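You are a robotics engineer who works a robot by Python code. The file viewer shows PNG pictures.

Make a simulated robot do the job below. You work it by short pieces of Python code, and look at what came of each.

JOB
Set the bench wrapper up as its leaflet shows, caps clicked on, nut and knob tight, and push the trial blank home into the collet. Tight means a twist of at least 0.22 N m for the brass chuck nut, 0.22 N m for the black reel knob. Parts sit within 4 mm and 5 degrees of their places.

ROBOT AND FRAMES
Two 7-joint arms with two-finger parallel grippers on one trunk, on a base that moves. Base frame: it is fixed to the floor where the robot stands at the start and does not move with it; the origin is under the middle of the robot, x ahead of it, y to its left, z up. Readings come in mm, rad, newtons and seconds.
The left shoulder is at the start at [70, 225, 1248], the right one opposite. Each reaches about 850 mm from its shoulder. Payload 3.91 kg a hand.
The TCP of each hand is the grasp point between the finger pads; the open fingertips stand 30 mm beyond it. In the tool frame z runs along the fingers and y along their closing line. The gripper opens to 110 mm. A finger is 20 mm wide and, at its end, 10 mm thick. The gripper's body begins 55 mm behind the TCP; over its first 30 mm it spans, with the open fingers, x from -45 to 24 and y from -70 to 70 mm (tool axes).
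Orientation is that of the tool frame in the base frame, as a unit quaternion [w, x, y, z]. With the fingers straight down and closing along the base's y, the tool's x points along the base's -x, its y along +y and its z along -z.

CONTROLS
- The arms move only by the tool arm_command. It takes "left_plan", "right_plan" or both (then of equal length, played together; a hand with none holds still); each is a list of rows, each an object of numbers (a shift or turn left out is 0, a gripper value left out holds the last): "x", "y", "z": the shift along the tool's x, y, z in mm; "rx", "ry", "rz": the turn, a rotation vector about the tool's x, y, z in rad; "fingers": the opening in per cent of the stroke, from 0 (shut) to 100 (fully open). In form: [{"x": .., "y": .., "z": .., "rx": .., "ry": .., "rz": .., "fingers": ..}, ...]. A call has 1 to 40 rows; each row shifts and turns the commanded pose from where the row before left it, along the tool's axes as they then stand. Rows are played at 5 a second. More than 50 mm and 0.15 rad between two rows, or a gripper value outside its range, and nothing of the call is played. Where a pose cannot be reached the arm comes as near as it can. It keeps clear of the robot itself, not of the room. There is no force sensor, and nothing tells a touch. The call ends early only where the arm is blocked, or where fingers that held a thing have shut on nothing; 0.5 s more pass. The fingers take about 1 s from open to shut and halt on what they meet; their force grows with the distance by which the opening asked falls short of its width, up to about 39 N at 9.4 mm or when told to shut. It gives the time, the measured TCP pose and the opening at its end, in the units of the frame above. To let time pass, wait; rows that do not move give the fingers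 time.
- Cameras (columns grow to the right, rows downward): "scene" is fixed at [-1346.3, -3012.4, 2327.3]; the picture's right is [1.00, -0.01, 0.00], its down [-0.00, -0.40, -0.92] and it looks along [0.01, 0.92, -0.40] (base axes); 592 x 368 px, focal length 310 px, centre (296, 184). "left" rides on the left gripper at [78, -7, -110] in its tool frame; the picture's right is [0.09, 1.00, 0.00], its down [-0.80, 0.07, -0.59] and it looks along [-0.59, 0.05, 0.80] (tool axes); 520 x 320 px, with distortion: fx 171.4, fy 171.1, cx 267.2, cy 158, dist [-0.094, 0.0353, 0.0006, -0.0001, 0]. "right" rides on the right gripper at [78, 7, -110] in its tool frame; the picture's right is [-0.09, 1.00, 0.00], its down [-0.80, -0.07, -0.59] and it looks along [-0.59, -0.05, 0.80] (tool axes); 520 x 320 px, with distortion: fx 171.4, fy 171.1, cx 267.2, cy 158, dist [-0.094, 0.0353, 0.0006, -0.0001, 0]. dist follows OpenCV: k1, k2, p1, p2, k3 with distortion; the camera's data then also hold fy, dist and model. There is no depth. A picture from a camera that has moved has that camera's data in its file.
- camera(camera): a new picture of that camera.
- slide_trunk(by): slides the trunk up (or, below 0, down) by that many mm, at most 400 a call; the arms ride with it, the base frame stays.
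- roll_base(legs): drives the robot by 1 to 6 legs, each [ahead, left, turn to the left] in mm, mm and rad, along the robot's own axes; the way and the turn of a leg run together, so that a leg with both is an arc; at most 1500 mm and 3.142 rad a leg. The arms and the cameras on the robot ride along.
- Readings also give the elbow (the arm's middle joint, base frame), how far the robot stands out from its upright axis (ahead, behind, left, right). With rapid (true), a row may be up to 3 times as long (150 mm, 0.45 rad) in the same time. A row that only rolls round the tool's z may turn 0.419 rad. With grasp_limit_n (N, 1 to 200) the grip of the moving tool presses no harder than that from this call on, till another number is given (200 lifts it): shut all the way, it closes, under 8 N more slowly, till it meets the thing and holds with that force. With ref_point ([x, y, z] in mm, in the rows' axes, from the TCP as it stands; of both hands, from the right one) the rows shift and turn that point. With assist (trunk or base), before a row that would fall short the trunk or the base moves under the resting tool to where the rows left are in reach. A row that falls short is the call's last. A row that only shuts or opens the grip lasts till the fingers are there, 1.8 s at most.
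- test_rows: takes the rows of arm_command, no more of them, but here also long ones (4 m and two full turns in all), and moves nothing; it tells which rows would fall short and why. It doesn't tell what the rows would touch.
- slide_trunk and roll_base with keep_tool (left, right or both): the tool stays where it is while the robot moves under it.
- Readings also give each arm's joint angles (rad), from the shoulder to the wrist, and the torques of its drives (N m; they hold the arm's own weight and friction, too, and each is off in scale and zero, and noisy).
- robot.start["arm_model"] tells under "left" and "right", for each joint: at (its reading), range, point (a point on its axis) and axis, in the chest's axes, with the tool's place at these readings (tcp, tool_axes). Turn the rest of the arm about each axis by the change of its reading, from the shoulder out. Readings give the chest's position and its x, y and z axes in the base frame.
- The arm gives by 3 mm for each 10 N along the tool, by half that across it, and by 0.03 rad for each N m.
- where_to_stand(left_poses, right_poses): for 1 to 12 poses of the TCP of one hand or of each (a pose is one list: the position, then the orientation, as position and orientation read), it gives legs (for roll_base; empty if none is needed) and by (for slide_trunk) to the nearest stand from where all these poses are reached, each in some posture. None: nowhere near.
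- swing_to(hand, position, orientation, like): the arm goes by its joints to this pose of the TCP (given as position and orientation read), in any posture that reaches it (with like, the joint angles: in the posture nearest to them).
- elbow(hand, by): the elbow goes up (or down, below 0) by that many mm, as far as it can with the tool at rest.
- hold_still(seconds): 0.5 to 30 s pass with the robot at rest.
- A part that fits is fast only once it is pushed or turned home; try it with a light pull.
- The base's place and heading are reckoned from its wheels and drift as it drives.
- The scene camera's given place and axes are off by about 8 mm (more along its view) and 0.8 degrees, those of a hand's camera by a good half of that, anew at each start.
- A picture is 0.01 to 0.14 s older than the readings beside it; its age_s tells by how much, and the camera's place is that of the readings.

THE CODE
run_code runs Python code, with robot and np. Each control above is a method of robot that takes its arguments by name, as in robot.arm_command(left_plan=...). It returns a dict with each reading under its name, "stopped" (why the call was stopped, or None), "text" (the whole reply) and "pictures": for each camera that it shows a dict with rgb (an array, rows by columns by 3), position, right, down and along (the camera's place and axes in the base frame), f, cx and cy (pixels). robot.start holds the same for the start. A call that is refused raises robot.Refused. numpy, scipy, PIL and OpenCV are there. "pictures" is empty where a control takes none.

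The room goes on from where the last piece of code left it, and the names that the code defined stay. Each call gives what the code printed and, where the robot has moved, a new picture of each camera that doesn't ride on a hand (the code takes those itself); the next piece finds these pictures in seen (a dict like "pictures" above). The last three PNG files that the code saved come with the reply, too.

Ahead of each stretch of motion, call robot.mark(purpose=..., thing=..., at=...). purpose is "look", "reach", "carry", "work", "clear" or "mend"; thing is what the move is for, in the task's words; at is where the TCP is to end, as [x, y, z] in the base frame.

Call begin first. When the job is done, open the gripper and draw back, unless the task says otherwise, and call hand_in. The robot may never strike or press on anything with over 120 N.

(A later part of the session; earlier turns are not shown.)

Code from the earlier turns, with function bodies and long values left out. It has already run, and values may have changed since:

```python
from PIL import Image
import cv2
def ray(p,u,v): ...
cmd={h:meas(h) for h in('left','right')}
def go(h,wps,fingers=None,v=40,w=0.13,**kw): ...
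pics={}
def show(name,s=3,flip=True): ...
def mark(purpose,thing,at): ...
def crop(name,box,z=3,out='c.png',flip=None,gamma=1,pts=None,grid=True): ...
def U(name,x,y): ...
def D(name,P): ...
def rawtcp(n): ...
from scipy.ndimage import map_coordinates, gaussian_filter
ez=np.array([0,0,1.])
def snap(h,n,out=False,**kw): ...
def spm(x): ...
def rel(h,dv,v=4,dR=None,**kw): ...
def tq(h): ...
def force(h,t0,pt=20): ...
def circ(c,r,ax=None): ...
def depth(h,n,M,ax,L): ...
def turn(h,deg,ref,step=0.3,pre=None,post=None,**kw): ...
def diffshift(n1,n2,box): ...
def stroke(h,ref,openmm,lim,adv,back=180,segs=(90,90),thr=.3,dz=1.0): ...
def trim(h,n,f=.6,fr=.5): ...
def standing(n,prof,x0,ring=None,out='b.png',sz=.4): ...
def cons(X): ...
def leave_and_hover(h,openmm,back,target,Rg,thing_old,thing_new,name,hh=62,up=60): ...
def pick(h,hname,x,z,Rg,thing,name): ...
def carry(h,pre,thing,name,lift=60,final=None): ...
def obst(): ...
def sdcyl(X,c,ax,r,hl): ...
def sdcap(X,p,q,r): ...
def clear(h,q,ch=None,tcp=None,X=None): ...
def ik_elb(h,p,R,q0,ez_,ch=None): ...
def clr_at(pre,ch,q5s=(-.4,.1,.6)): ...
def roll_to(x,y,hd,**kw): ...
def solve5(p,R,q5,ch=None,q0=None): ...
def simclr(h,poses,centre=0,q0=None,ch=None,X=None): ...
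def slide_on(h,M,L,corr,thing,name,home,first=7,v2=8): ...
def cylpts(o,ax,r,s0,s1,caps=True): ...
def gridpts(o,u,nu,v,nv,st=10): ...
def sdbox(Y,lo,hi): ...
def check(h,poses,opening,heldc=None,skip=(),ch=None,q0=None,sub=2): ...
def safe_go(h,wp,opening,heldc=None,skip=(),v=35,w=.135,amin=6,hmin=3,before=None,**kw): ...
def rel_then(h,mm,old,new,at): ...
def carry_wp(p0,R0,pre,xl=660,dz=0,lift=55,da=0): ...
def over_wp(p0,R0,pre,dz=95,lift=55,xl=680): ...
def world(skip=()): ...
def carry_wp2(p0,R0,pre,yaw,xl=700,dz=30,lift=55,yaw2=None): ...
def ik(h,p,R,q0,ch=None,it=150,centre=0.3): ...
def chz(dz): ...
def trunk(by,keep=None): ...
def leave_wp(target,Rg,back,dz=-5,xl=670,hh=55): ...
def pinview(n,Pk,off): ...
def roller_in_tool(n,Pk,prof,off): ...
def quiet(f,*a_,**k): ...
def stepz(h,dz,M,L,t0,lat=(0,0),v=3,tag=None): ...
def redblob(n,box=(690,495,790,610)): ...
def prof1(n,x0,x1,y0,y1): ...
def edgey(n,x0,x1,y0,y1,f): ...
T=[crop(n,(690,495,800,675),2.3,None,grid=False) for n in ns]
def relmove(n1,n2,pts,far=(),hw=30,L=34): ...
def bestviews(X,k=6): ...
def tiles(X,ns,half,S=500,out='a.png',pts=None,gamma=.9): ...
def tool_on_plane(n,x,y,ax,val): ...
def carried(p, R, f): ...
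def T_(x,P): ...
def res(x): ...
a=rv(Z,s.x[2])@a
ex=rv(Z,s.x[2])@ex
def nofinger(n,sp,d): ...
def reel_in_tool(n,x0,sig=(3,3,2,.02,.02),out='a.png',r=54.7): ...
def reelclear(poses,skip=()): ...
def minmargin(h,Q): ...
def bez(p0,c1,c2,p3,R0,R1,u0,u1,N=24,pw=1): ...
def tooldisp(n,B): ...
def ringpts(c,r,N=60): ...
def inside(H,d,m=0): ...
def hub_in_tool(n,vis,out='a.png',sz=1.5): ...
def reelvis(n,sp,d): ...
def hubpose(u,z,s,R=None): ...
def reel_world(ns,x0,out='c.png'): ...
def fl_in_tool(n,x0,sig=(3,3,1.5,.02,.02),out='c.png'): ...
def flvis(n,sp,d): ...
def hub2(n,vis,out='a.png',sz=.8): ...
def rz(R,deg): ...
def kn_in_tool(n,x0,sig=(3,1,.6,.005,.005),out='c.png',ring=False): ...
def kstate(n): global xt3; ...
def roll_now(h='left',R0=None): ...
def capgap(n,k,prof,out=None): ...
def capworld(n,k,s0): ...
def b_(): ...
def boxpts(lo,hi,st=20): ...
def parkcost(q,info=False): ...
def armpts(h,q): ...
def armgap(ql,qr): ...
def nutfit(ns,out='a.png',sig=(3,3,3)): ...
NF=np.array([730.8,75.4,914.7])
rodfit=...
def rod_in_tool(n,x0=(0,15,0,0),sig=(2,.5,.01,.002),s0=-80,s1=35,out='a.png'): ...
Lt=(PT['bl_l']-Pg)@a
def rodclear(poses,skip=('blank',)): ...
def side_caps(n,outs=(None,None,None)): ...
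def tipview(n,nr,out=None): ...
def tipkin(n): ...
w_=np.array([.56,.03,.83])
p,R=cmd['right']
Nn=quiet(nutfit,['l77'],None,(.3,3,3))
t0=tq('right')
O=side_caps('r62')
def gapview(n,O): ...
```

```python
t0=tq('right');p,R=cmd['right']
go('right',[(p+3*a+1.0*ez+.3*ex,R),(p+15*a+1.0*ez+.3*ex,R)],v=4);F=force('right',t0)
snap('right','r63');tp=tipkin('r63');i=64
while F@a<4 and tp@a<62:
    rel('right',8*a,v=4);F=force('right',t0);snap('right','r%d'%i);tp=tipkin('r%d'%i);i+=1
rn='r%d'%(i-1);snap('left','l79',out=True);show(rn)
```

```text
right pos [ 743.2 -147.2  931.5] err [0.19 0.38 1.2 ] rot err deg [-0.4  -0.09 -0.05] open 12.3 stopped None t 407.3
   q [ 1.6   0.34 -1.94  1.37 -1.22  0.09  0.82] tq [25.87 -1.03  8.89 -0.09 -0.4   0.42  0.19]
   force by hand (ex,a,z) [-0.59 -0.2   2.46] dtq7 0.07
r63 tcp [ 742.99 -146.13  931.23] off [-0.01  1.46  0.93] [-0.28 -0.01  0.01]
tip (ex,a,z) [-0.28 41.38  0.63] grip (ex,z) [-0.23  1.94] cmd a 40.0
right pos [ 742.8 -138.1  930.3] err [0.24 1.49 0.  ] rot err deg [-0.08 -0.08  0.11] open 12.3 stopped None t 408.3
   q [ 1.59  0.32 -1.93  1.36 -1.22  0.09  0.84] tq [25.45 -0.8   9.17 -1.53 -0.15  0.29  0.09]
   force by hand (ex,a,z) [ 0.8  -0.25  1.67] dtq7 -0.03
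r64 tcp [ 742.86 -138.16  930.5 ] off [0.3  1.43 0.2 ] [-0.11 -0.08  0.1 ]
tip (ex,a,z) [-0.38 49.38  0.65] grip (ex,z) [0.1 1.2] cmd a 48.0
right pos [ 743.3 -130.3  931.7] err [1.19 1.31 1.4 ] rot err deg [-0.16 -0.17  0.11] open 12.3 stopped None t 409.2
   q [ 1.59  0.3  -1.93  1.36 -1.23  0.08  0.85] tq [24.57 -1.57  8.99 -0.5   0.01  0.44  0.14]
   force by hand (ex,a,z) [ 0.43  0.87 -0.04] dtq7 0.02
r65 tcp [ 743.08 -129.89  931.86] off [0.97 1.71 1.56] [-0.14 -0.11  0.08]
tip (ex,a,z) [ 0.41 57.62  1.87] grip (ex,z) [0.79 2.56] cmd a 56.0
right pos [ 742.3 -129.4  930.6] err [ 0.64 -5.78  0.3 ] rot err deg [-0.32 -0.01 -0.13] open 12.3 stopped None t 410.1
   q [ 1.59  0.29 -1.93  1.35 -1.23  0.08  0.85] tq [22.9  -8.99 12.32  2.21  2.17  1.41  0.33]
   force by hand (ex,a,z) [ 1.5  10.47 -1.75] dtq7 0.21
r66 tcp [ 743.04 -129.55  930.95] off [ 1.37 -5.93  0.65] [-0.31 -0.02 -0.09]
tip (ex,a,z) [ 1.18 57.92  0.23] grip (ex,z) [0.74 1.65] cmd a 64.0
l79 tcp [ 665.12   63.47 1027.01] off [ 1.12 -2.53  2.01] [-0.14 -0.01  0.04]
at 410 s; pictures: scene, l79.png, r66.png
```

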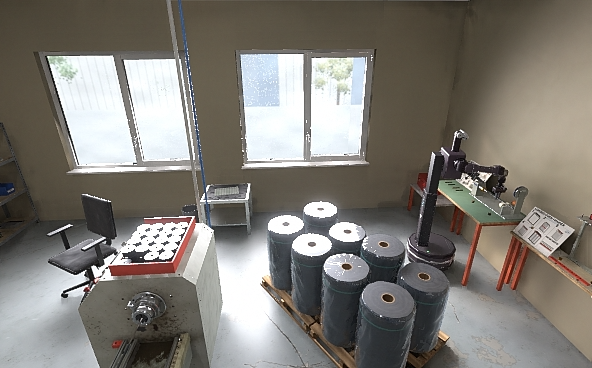

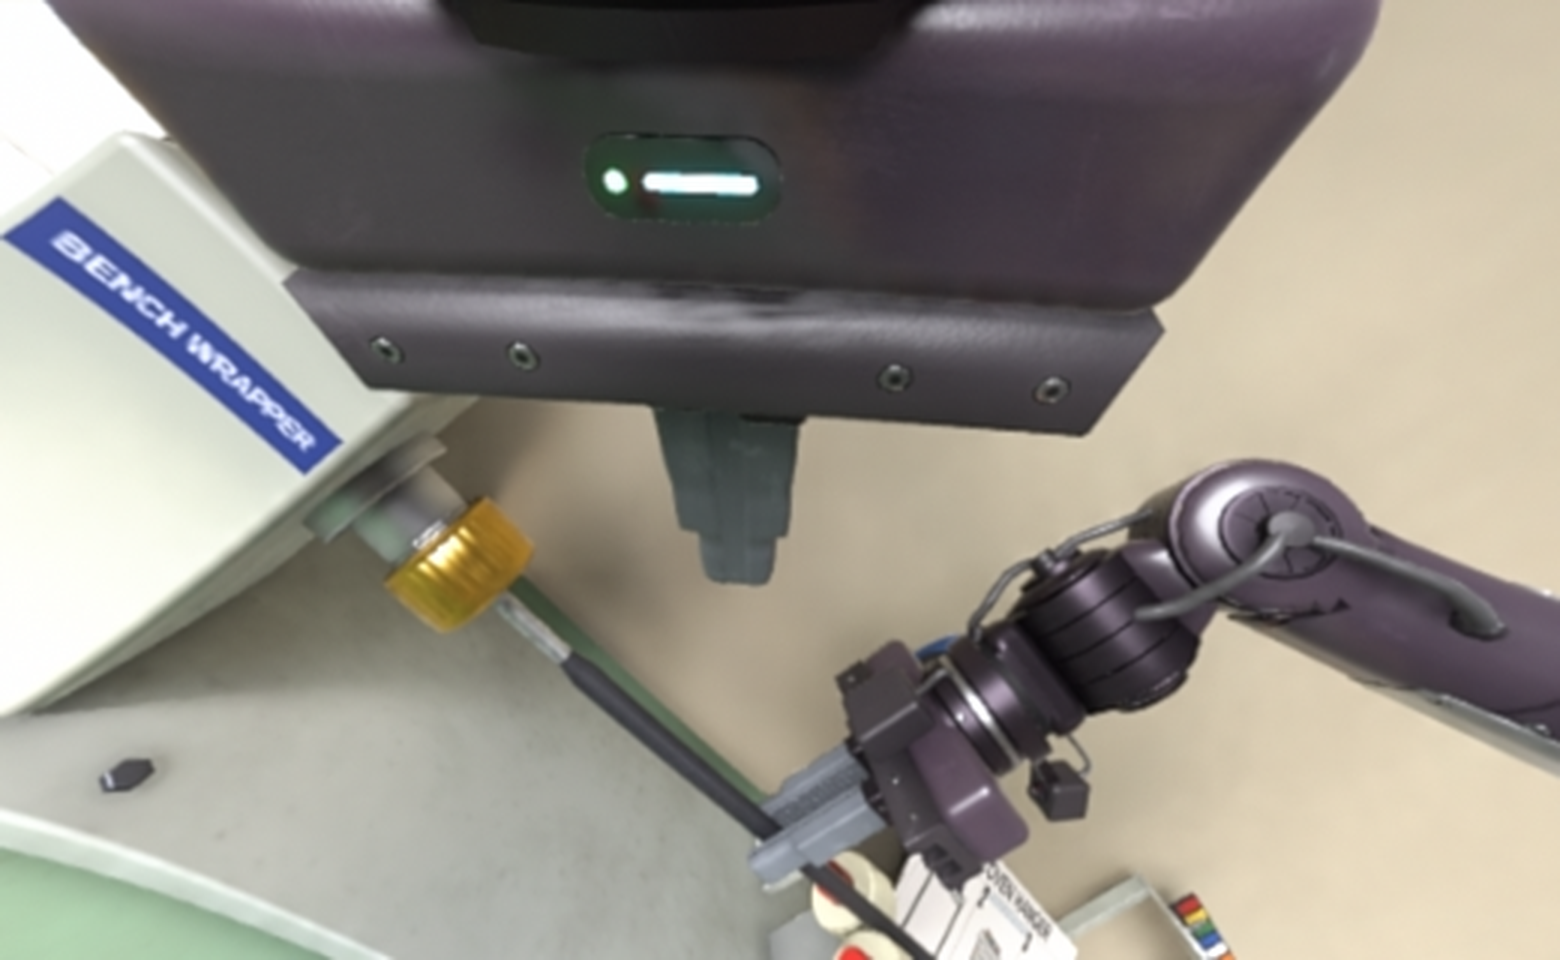

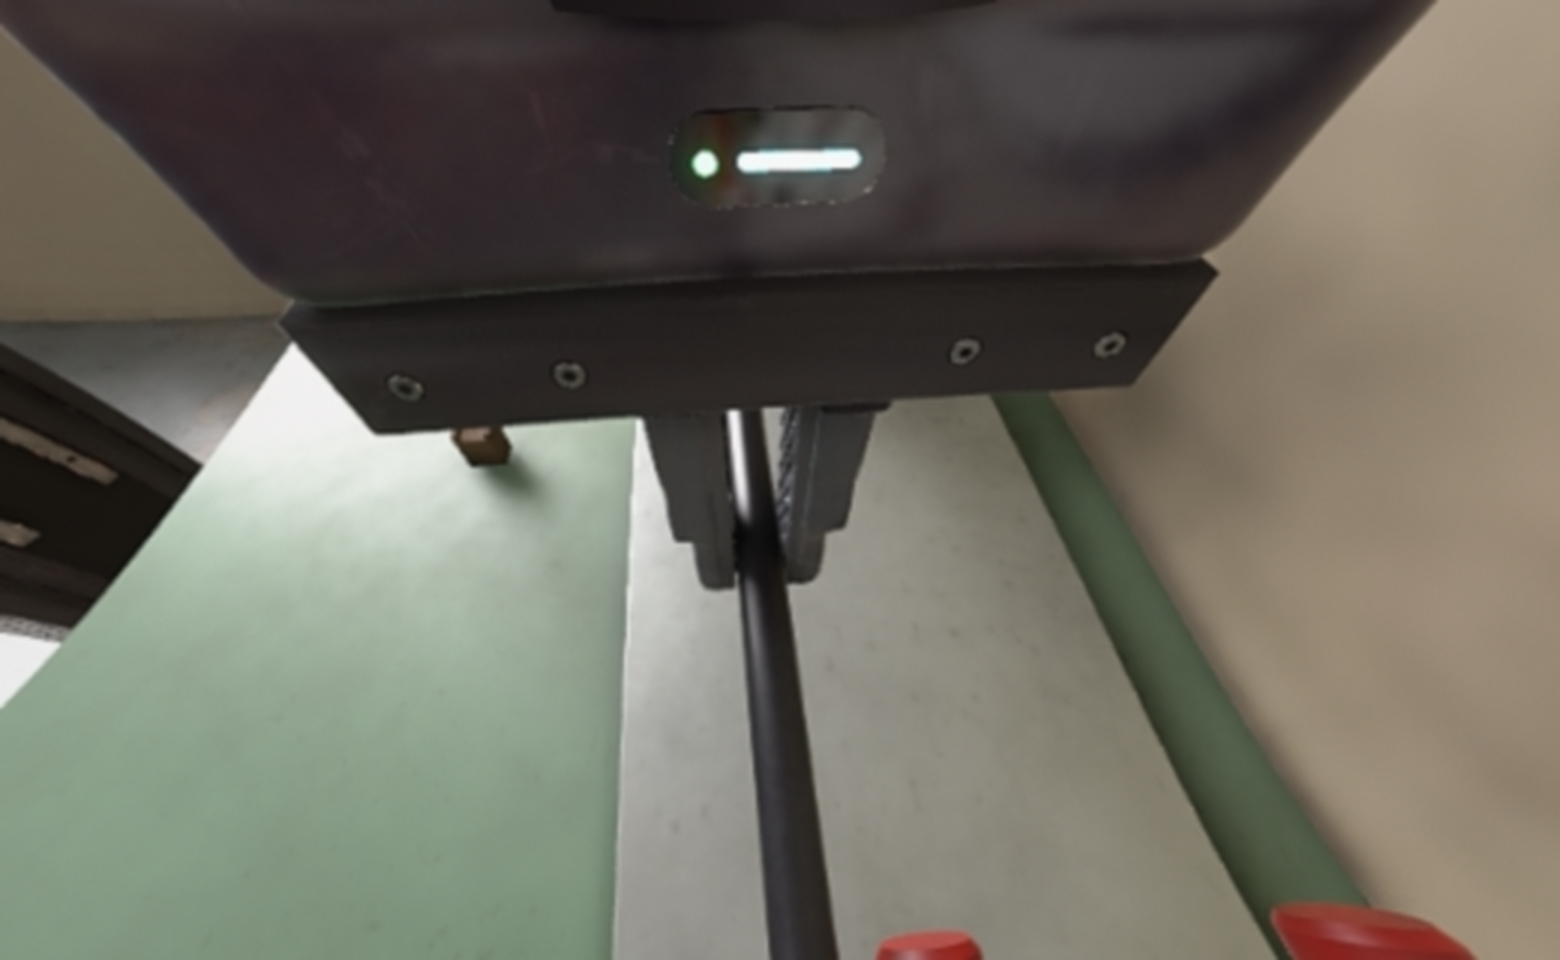

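```python
def steel_len(n):
    Nn=quiet(nutfit,[n],None,(.3,3,3));S=np.arange(20,70,.1);im=pics[n]['rgb'][::-1,::-1].mean(2);prof=[]
    for dw in(-1,0,1):
        d=D(n,Nn-S[:,None]*a+(dw+.3)*w_)/3-.5;prof.append(map_coordinates(im,[d[:,1],d[:,0]],order=3))
    v=np.mean(prof,0);g=v[:-14]-v[14:];i=g.argmax();k=slice(max(i-12,0),i+13);wt=np.clip(g[k]-.5*g[i],0,None);return round(float((S[7:-7][k]*wt).sum()/wt.sum()),2)
print('steel out',steel_len('l79'))
rel('right',7*a,v=2.5);F=force('right',t0);snap('right','r67');tipkin('r67');snap('left','l80');print('steel out',steel_len('l80'))
Image.fromarray(np.hstack([crop(n,(370,480,650,720),2.7,None) for n in('l79','l80')])).save('b.png')
crop('l51',(220,380,520,620),4,'a.png');crop('l1',(910,740,1190,870),5,'c.png')
```

```text
steel out 43.78
right pos [ 742.2 -129.1  930.7] err [  0.93 -12.47   0.4 ] rot err deg [-0.97 -0.19 -0.21] open 12.3 stopped None t 411.1
   q [ 1.61  0.27 -1.95  1.36 -1.23  0.09  0.88] tq [ 22.   -14.16  15.36   4.18   3.89   2.3    0.41]
   force by hand (ex,a,z) [ 1.7  18.28 -1.8 ] dtq7 0.29
r67 tcp [ 742.23 -129.07  930.29] off [  0.96 -12.44  -0.01] [-0.98 -0.18 -0.15]
tip (ex,a,z) [ 0.68 58.23 -3.54] grip (ex,z) [-0.01  0.99] cmd a 71.0
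l80 tcp [ 665.31   62.69 1026.4 ] off [ 1.31 -3.31  1.4 ] [-0.11  0.    0.05]
steel out 43.75
at 411 s; pictures: scene, b.png, a.png, c.png
```

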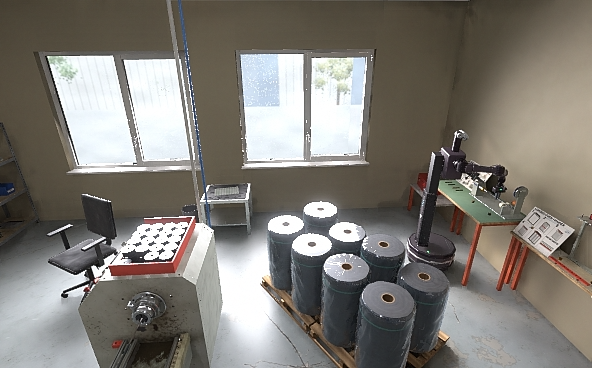

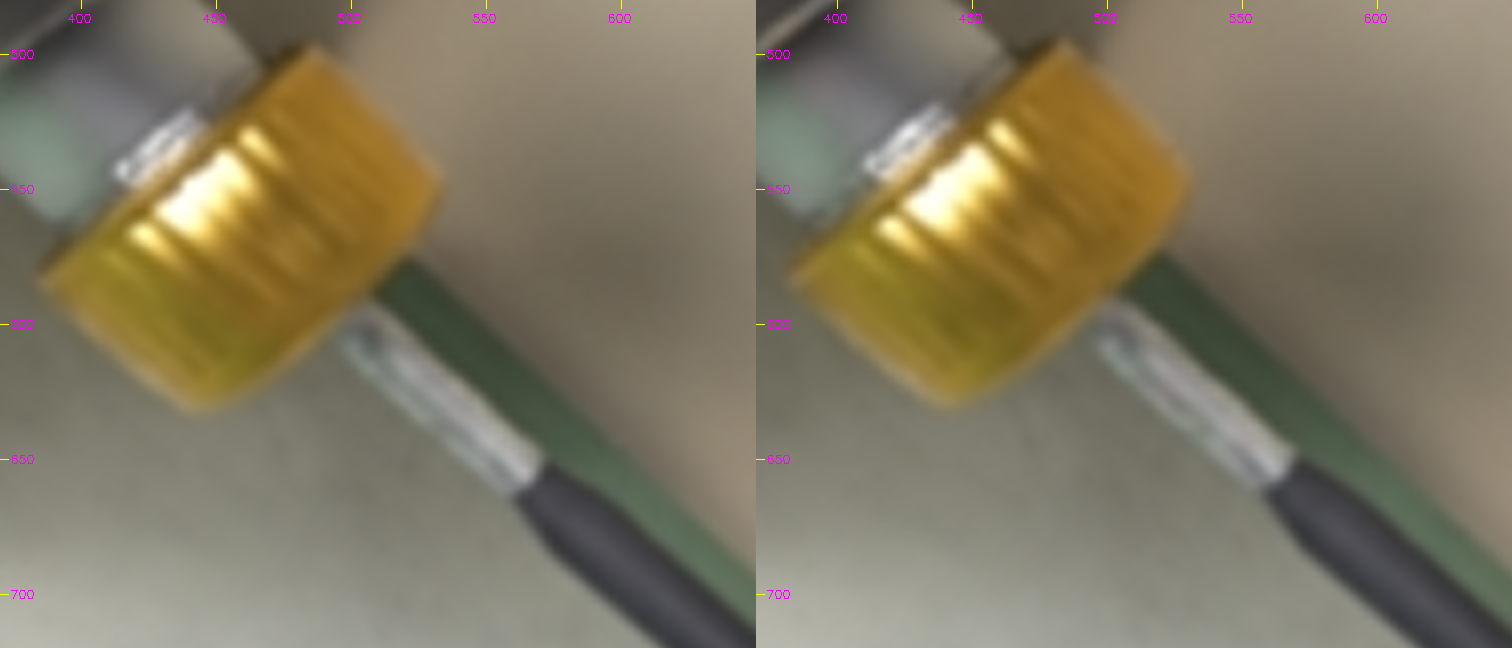

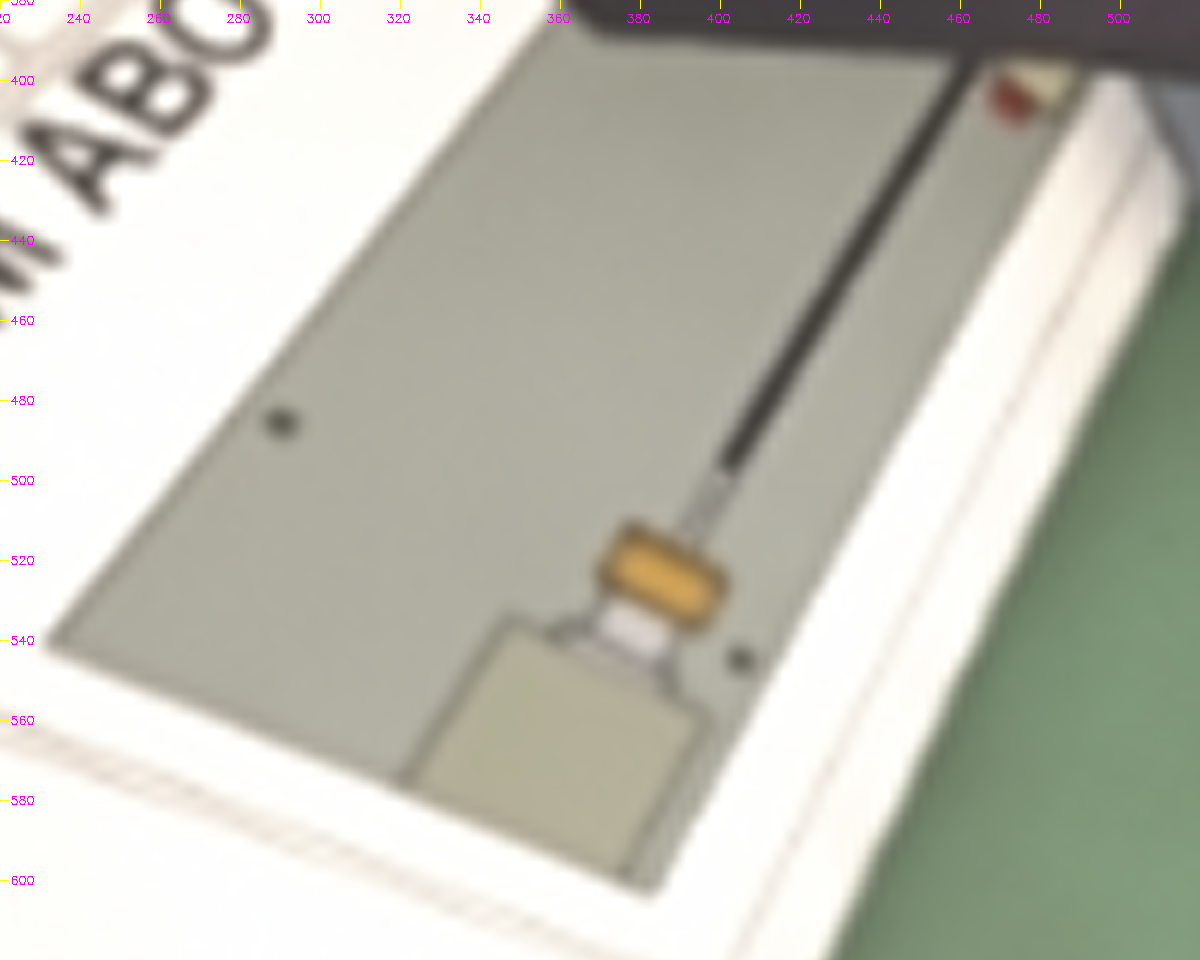

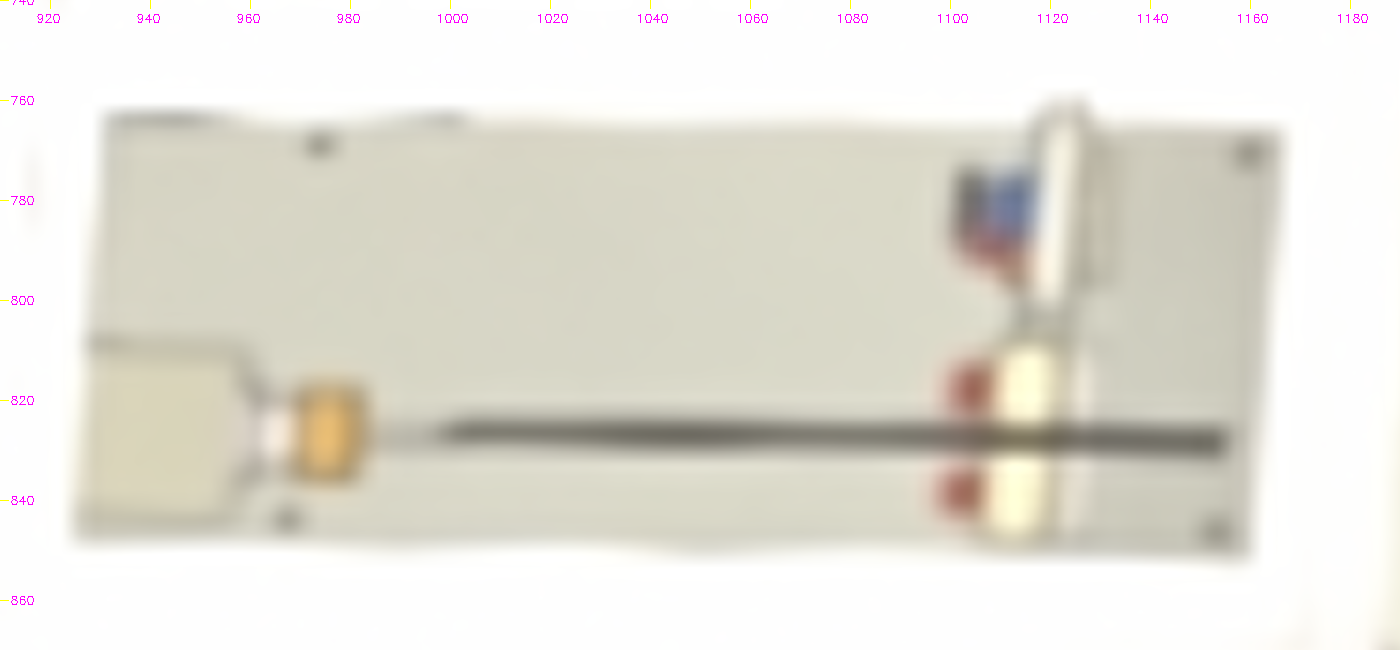

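```python
u_=np.array([215,12,235.]);u_/=np.linalg.norm(u_);nrm=np.cross(a,u_);nrm/=np.linalg.norm(nrm);u_=np.cross(nrm,a);o_=np.array([722,240,800.])
def onleaf(n,x,y):
    o,r=ray(*U(n,x,y));return o+r*((o_-o)@nrm)/(r@nrm)
rows=[]
c51=onleaf('l51',386,524);c1=onleaf('l1',976,827)
print(c51,c1,onleaf('l1',1155.5,828.5),onleaf('l1',1108,828),onleaf('l1',998.7,826))
for n,c_ in(('l51',c51),('l52',c51),('l1',c1),('l2',c1)):
    S,T=np.meshgrid(np.linspace(-30,130,1600),np.linspace(13,-13,260));d=D(n,c_-S.reshape(-1,1)*a+T.reshape(-1,1)*u_)/3-.5
    im=cv2.remap(np.ascontiguousarray(pics[n]['rgb'][::-1,::-1].astype(np.float32)),d[:,0].reshape(S.shape).astype(np.float32),d[:,1].reshape(S.shape).astype(np.float32),cv2.INTER_CUBIC);im=np.clip(im,0,255).astype(np.uint8)
    for x_ in range(0,1600,50):im[:(14 if x_%100==0 else 7),x_]=(255,0,255)
    rows.append(im)
Image.fromarray(np.vstack(rows)).save('a.png')
Image.fromarray(np.vstack([cv2.resize(r_[:,100:600],None,fx=3,fy=1.5,interpolation=cv2.INTER_CUBIC) for r_ in rows[:3]])).save('b.png')
```

```text
[741.58 338.55 827.36] [739.75 343.66 825.67] [746.4  238.29 826.49] [744.53 266.22 826.15] [740.97 330.47 826.2 ]
at 411 s; pictures: a.png, b.png
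```

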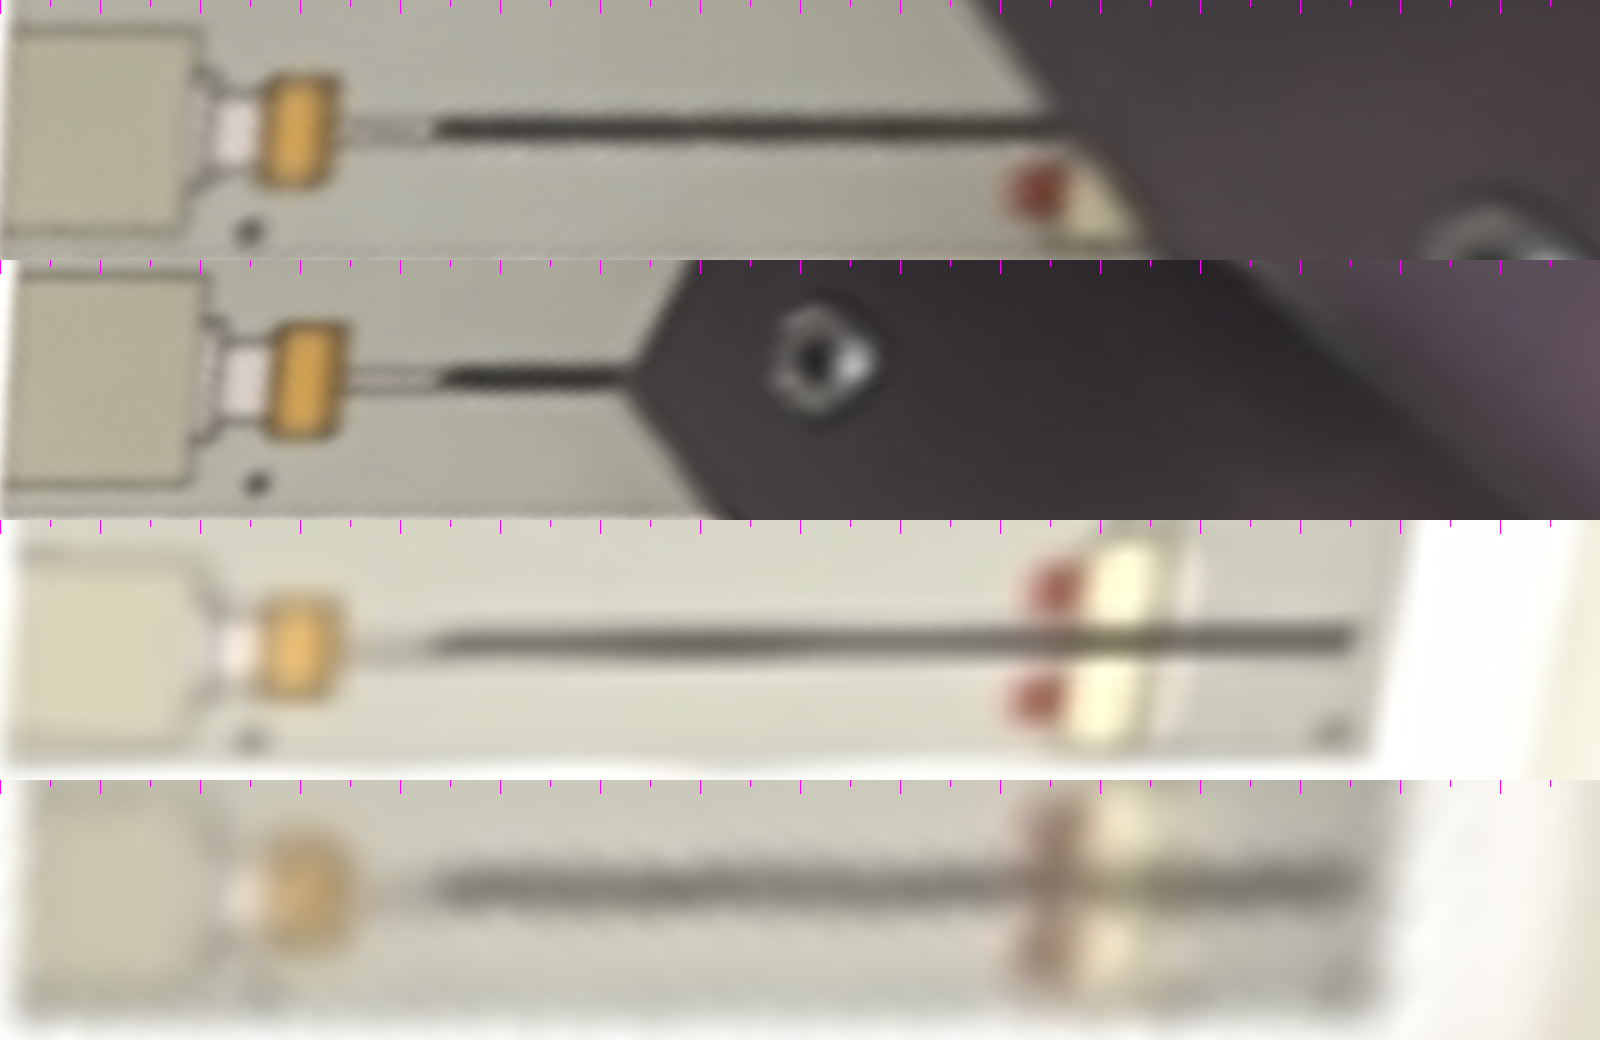

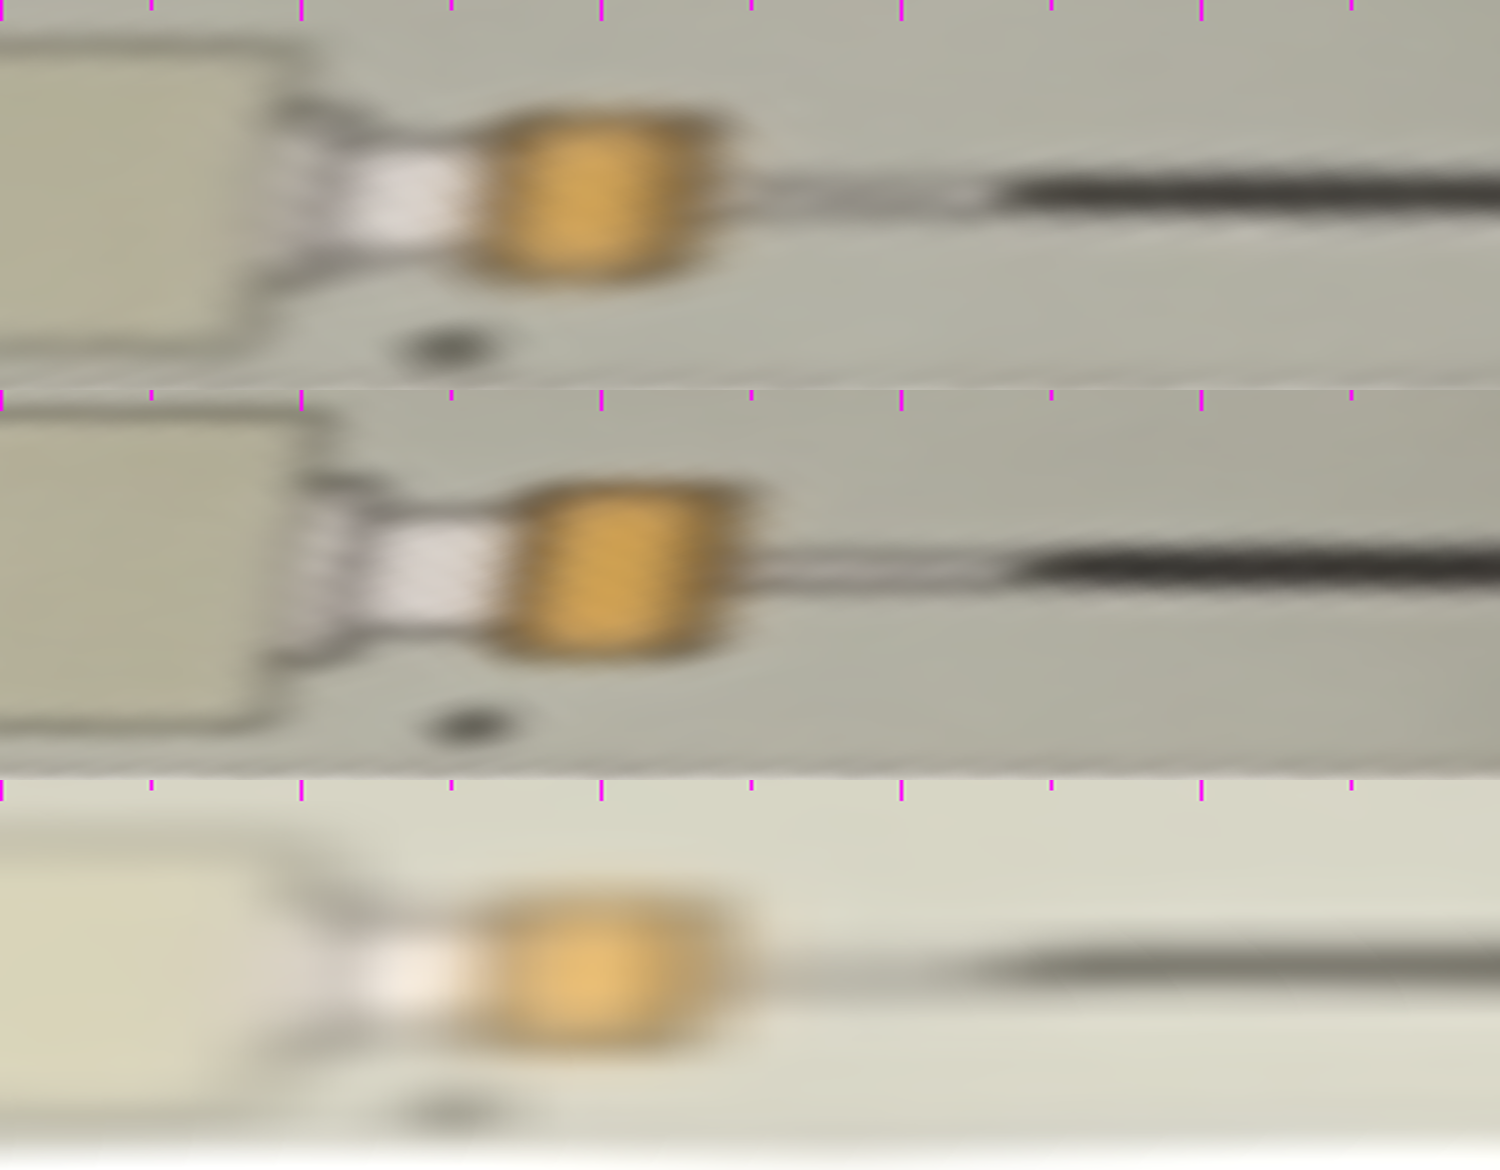

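```python
rel('right',6*a,v=2.5);F=force('right',t0);snap('right','r68');tp=tipkin('r68');snap('left','l81');s1_=steel_len('l81');print('steel out',s1_)
back=((cmd['right'][0]-NF)@a+Lt)-(tp@a-3.0)
mark('work','trial blank (light pull)',cmd['right'][0]-back*a)
rel('right',-back*a,v=5);F=force('right',t0);snap('right','r69');tp=tipkin('r69');snap('left','l82');s2_=steel_len('l82');print('steel out',s2_)
Image.fromarray(np.hstack([crop(n,(370,480,650,720),2.7,None) for n in('l81','l82')])).save('b.png')
```

```text
right pos [ 743.3 -123.8  931. ] err [  2.37 -13.16   0.7 ] rot err deg [-1.38 -0.12 -0.21] open 12.6 stopped None t 412.1
   q [ 1.61  0.26 -1.95  1.35 -1.24  0.09  0.89] tq [ 21.53 -15.89  17.01   5.07   4.87   2.68   0.43]
   force by hand (ex,a,z) [ 2.17 22.21 -1.84] dtq7 0.31
r68 tcp [ 742.27 -124.32  931.55] off [  1.33 -13.68   1.25] [-1.43 -0.09 -0.18]
tip (ex,a,z) [ 1.11 62.82 -4.35] grip (ex,z) [0.27 2.25] cmd a 77.0
l81 tcp [ 665.11   62.96 1026.3 ] off [ 1.11 -3.04  1.3 ] [-0.16  0.05  0.02]
steel out 44.42
right pos [ 743.4 -124.1  930.9] err [1.5 3.7 0.6] rot err deg [-0.32 -0.17  0.11] open 12.3 stopped None t 413.4
   q [ 1.6   0.28 -1.94  1.36 -1.22  0.1   0.87] tq [25.79  0.68  9.08 -0.98 -0.2   0.46  0.04]
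   force by hand (ex,a,z) [ 0.11 -0.08  2.3 ] dtq7 -0.08
r69 tcp [ 742.99 -124.58  931.01] off [1.1  3.21 0.71] [-0.38 -0.13  0.14]
tip (ex,a,z) [ 0.37 62.86 -0.06] grip (ex,z) [1.   1.71] cmd a 59.8
l82 tcp [ 665.86   67.17 1025.53] off [1.86 1.17 0.53] [-0.38  0.09  0.11]
steel out 44.15
at 413 s; pictures: scene, b.png
```

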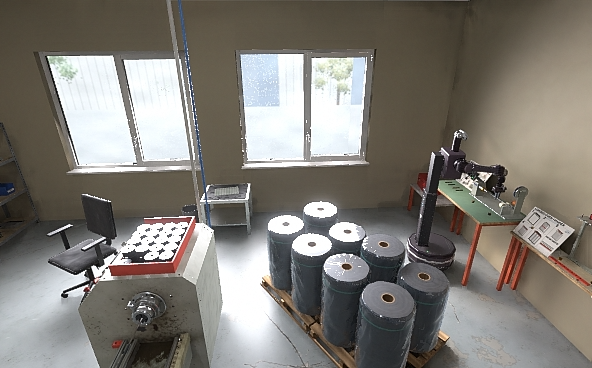

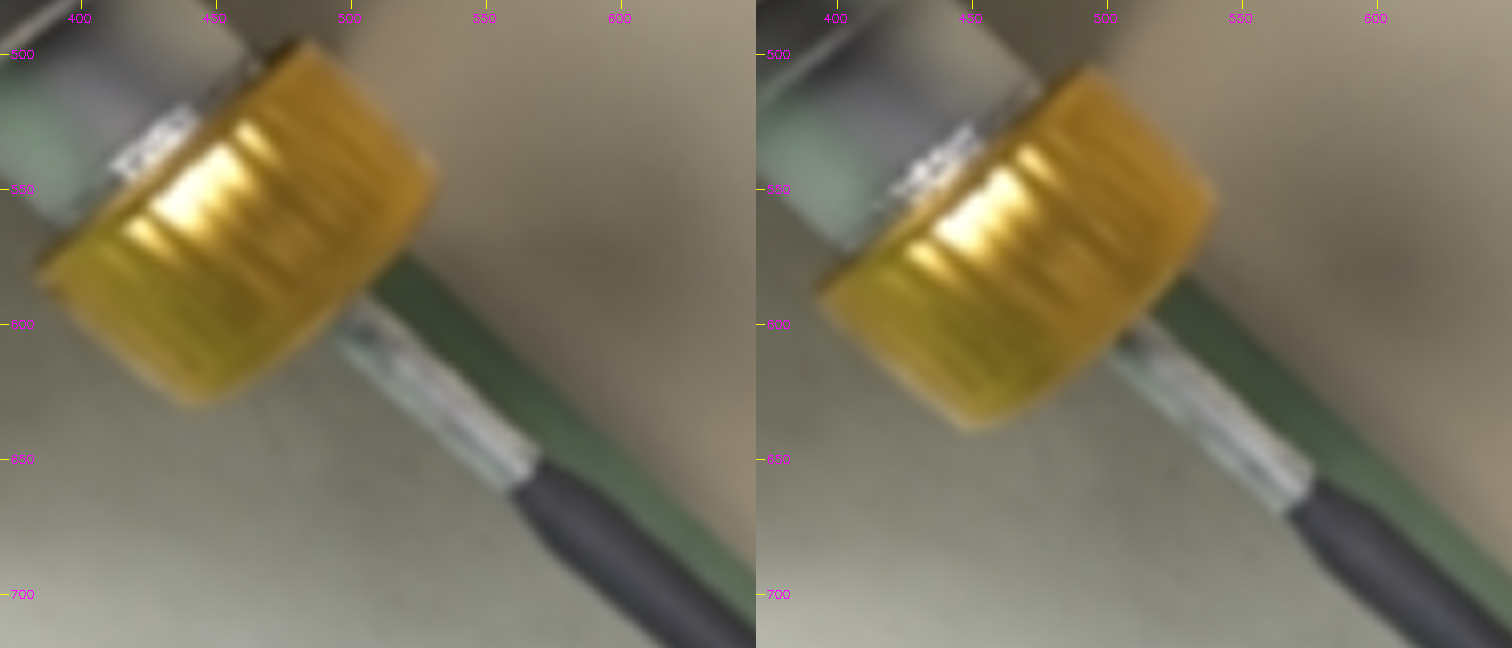

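```python
rel('right',-3*a,v=2);F=force('right',t0);snap('right','r70');tp=tipkin('r70');snap('left','l83');s3_=steel_len('l83');print('steel out',s3_)
for n1,n2 in(('l79','l80'),('l80','l81'),('l81','l82'),('l82','l83')):
    sn=diffshift(n1,n2,(380,490,520,640));sr=diffshift(n1,n2,(545,630,615,700));print(n1,n2,sn,sr,sr[0]-sn[0] if sn and sr else None)
```

```text
right pos [ 743.  -128.3  931.2] err [0.94 2.49 0.9 ] rot err deg [-0.32 -0.17  0.03] open 12.3 stopped None t 414.1
   q [ 1.6   0.29 -1.94  1.37 -1.22  0.1   0.86] tq [25.83  0.36  8.16 -1.18 -0.6   0.31  0.11]
   force by hand (ex,a,z) [-0.31 -1.52  1.75] dtq7 -0.01
r70 tcp [ 741.92 -128.56  930.99] off [-0.14  2.23  0.69] [-0.31 -0.11  0.07]
tip (ex,a,z) [-0.62 58.97  0.23] grip (ex,z) [-0.29  1.69] cmd a 56.8
l83 tcp [ 666.15   66.43 1026.19] off [2.15 0.43 1.19] [-0.43  0.16  0.  ]
steel out 47.55
l79 l80 (array([-2.67, -2.09], dtype=float32), 0.99) (array([-2.01, -1.79], dtype=float32), 0.997) [0.66 0.3 ]
l80 l81 (array([1.02, 0.16], dtype=float32), 0.988) (array([0.57, 0.05], dtype=float32), 0.995) [-0.46 -0.11]
l81 l82 (array([9.73, 8.87], dtype=float32), 0.977) (array([7.36, 7.07], dtype=float32), 0.982) [-2.37 -1.8 ]
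l82 l83 (array([-2.62, -2.08], dtype=float32), 0.989) (array([3.24, 2.95], dtype=float32), 0.991) [5.87 5.02]
at 414 s; pictures: scene
```

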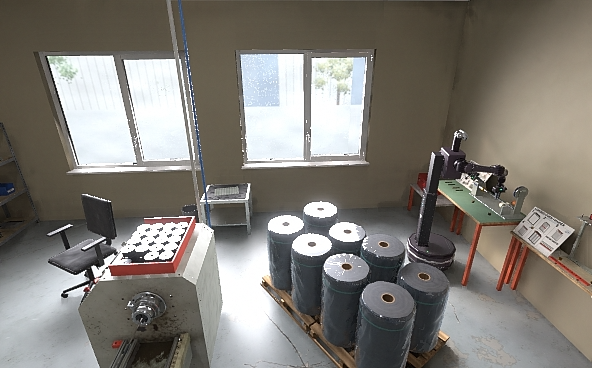

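```python
Lt-=4.7  # the rod slid in the fingers
p,R=cmd['right'];d_cmd=(p-NF)@a+Lt;print(d_cmd)
mark('mend','trial blank',p-(d_cmd+1)*a)
rel('right',-(d_cmd+1)*a,v=12);force('right',t0)
snap('right','r71');snap('left','l84');tipkin('r71')
Nn=quiet(nutfit,['l84'],None,(.3,3,3))
crop('l84',(400,480,720,760),3.2,'b.png',pts=np.array([Nn-s_*a+sg*3*w_ for s_ in range(10,112,10) for sg in(1,-1)]))
O=side_caps('r71');crop('r71',(520,600,1500,960),1.5,'a.png',gamma=.8)
def rod_vs_rollers(n,O):
    xb=quiet(rodfit,[n],rawtcp(n)[0]-[0,0,14.6],a,-90,35,6.1,out=None,sig=(3,.3,.01,.002,.2));c=rawtcp(n)[0]-[0,0,14.6]+xb[0]*ex+xb[1]*ez;d=a+xb[2]*ex
    for k in('p1','p2'):
        v=c+d*((O[k]-18*a-c)@a)-O[k];print(k,'rod gap %.1f'%(np.hypot(v@ex,v[2])-31.1),end='; ')
    print()
rod_vs_rollers('r71',O)
```

```text
52.11776992182041
right pos [ 745.9 -183.   932.3] err [0.86 0.83 2.  ] rot err deg [ 0.   -0.16  0.19] open 12.3 stopped None t 415.8
   q [ 1.62  0.41 -1.96  1.38 -1.21  0.11  0.76] tq [25.82  0.98  8.44 -1.16 -0.5   0.2   0.22]
   force by hand (ex,a,z) [ 0.09 -1.59  1.85] dtq7 0.10
r71 tcp [ 745.15 -183.17  932.68] off [0.11 0.66 2.38] [ 0.03 -0.09  0.23]
l84 tcp [ 666.15   66.33 1026.08] off [2.15 0.33 1.08] [-0.42  0.17  0.  ]
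tip (ex,a,z) [-1.16 -0.35  3.48] grip (ex,z) [-0.13  3.38] cmd a -1.0
p1 roller face [ 722.53 -243.98  898.25] cap top from roller 19.17 along a -299.25 [0.14 0.02]
p2 roller face [ 775.72 -240.7   897.79] cap top from roller 19.14 along a -298.98 [0.11 0.02]
p3 roller face [ 851.48 -236.27  915.39] cap top from roller 19.33 along a -298.61 [-0.57  0.06]
p1 rod gap 1.5; p2 rod gap 3.0;
at 416 s; pictures: scene, b.png, a.png
```

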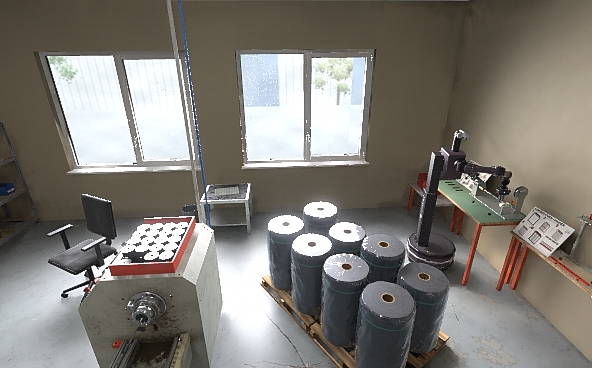

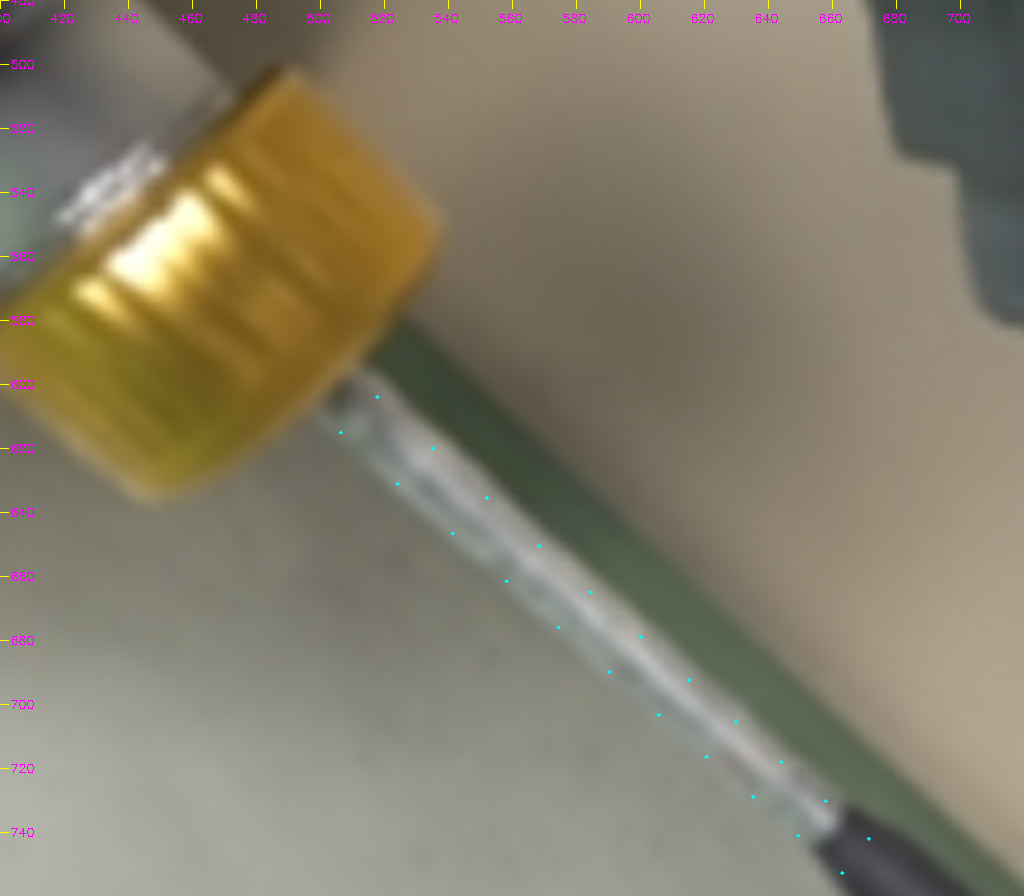

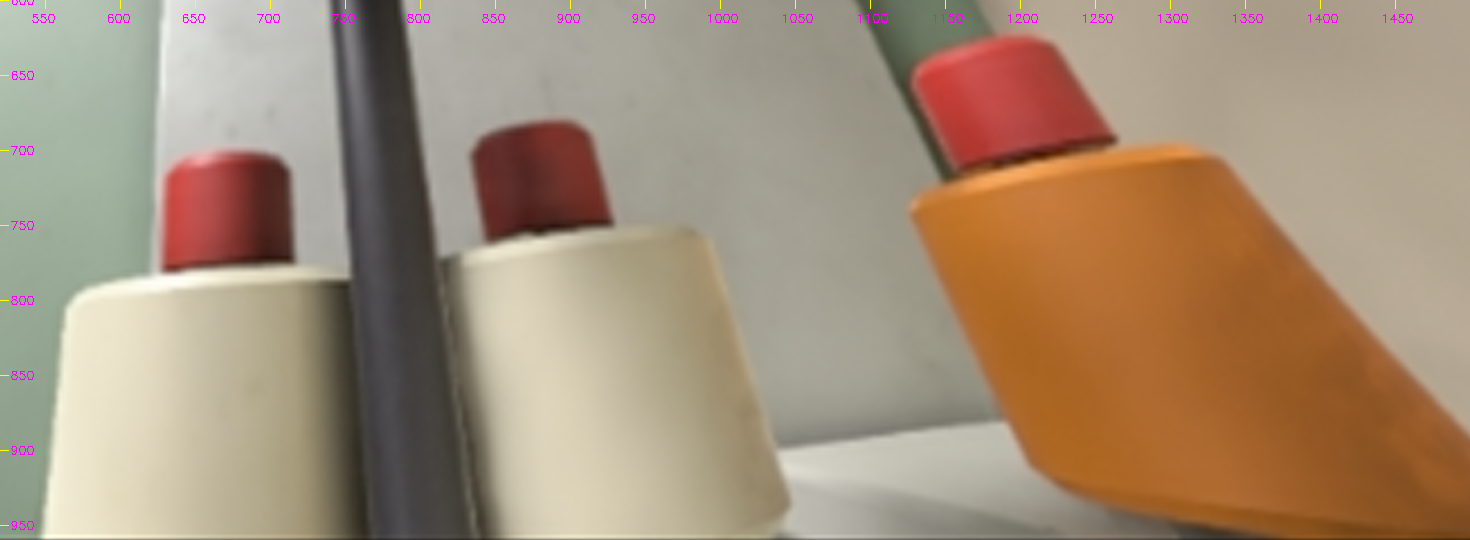

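```python
p,R=cmd['right'];t1=tq('right');mark('work','trial blank',p+59*a)
go('right',[(p+1.5*a-1.3*ez,R),(p+9*a-1.3*ez,R),(p+11*a-1.9*ez+1.8*ex,R),(p+22*a-1.9*ez+1.8*ex,R)],v=3);F=force('right',t1)
snap('right','r72');tipkin('r72')
O2={k:v.copy() for k,v in O.items()};O3=side_caps('r72');rod_vs_rollers('r72',O2);gapview('r72',O2);crop('r72',(520,660,1500,960),1.5,'b.png',gamma=.8)
```

```text
right pos [ 745.3 -161.7  930.6] err [-0.3   0.06  2.2 ] rot err deg [0.   0.   0.03] open 12.3 stopped None t 417.9
   q [ 1.61  0.36 -1.97  1.36 -1.2   0.11  0.79] tq [24.03 -0.99  8.72 -0.55  0.61  0.27  0.09]
   force by hand (ex,a,z) [ 2.41  3.21 -5.08] dtq7 -0.13
r72 tcp [ 745.5  -161.64  930.69] off [-0.1   0.11  2.29] [-0.04  0.01  0.04]
tip (ex,a,z) [ 1.22 21.11  1.22] grip (ex,z) [1.4  1.39] cmd a 21.0
p1 roller face [ 723.58 -246.21  898.06] cap top from roller 21.96 along a -298.75 [0.07 0.04]
p2 roller face [ 776.47 -240.83  898.15] cap top from roller 19.65 along a -298.64 [-0.05  0.03]
p3 roller face [ 852.35 -235.76  914.49] cap top from roller 19.36 along a -298.13 [-0.86 -0.  ]
p1 rod gap 1.6; p2 rod gap 0.6; 
p1 camera s 8.5; p2 camera s 8.2; p3 camera s 8.0;
at 418 s; pictures: scene, a.png, b.png
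```

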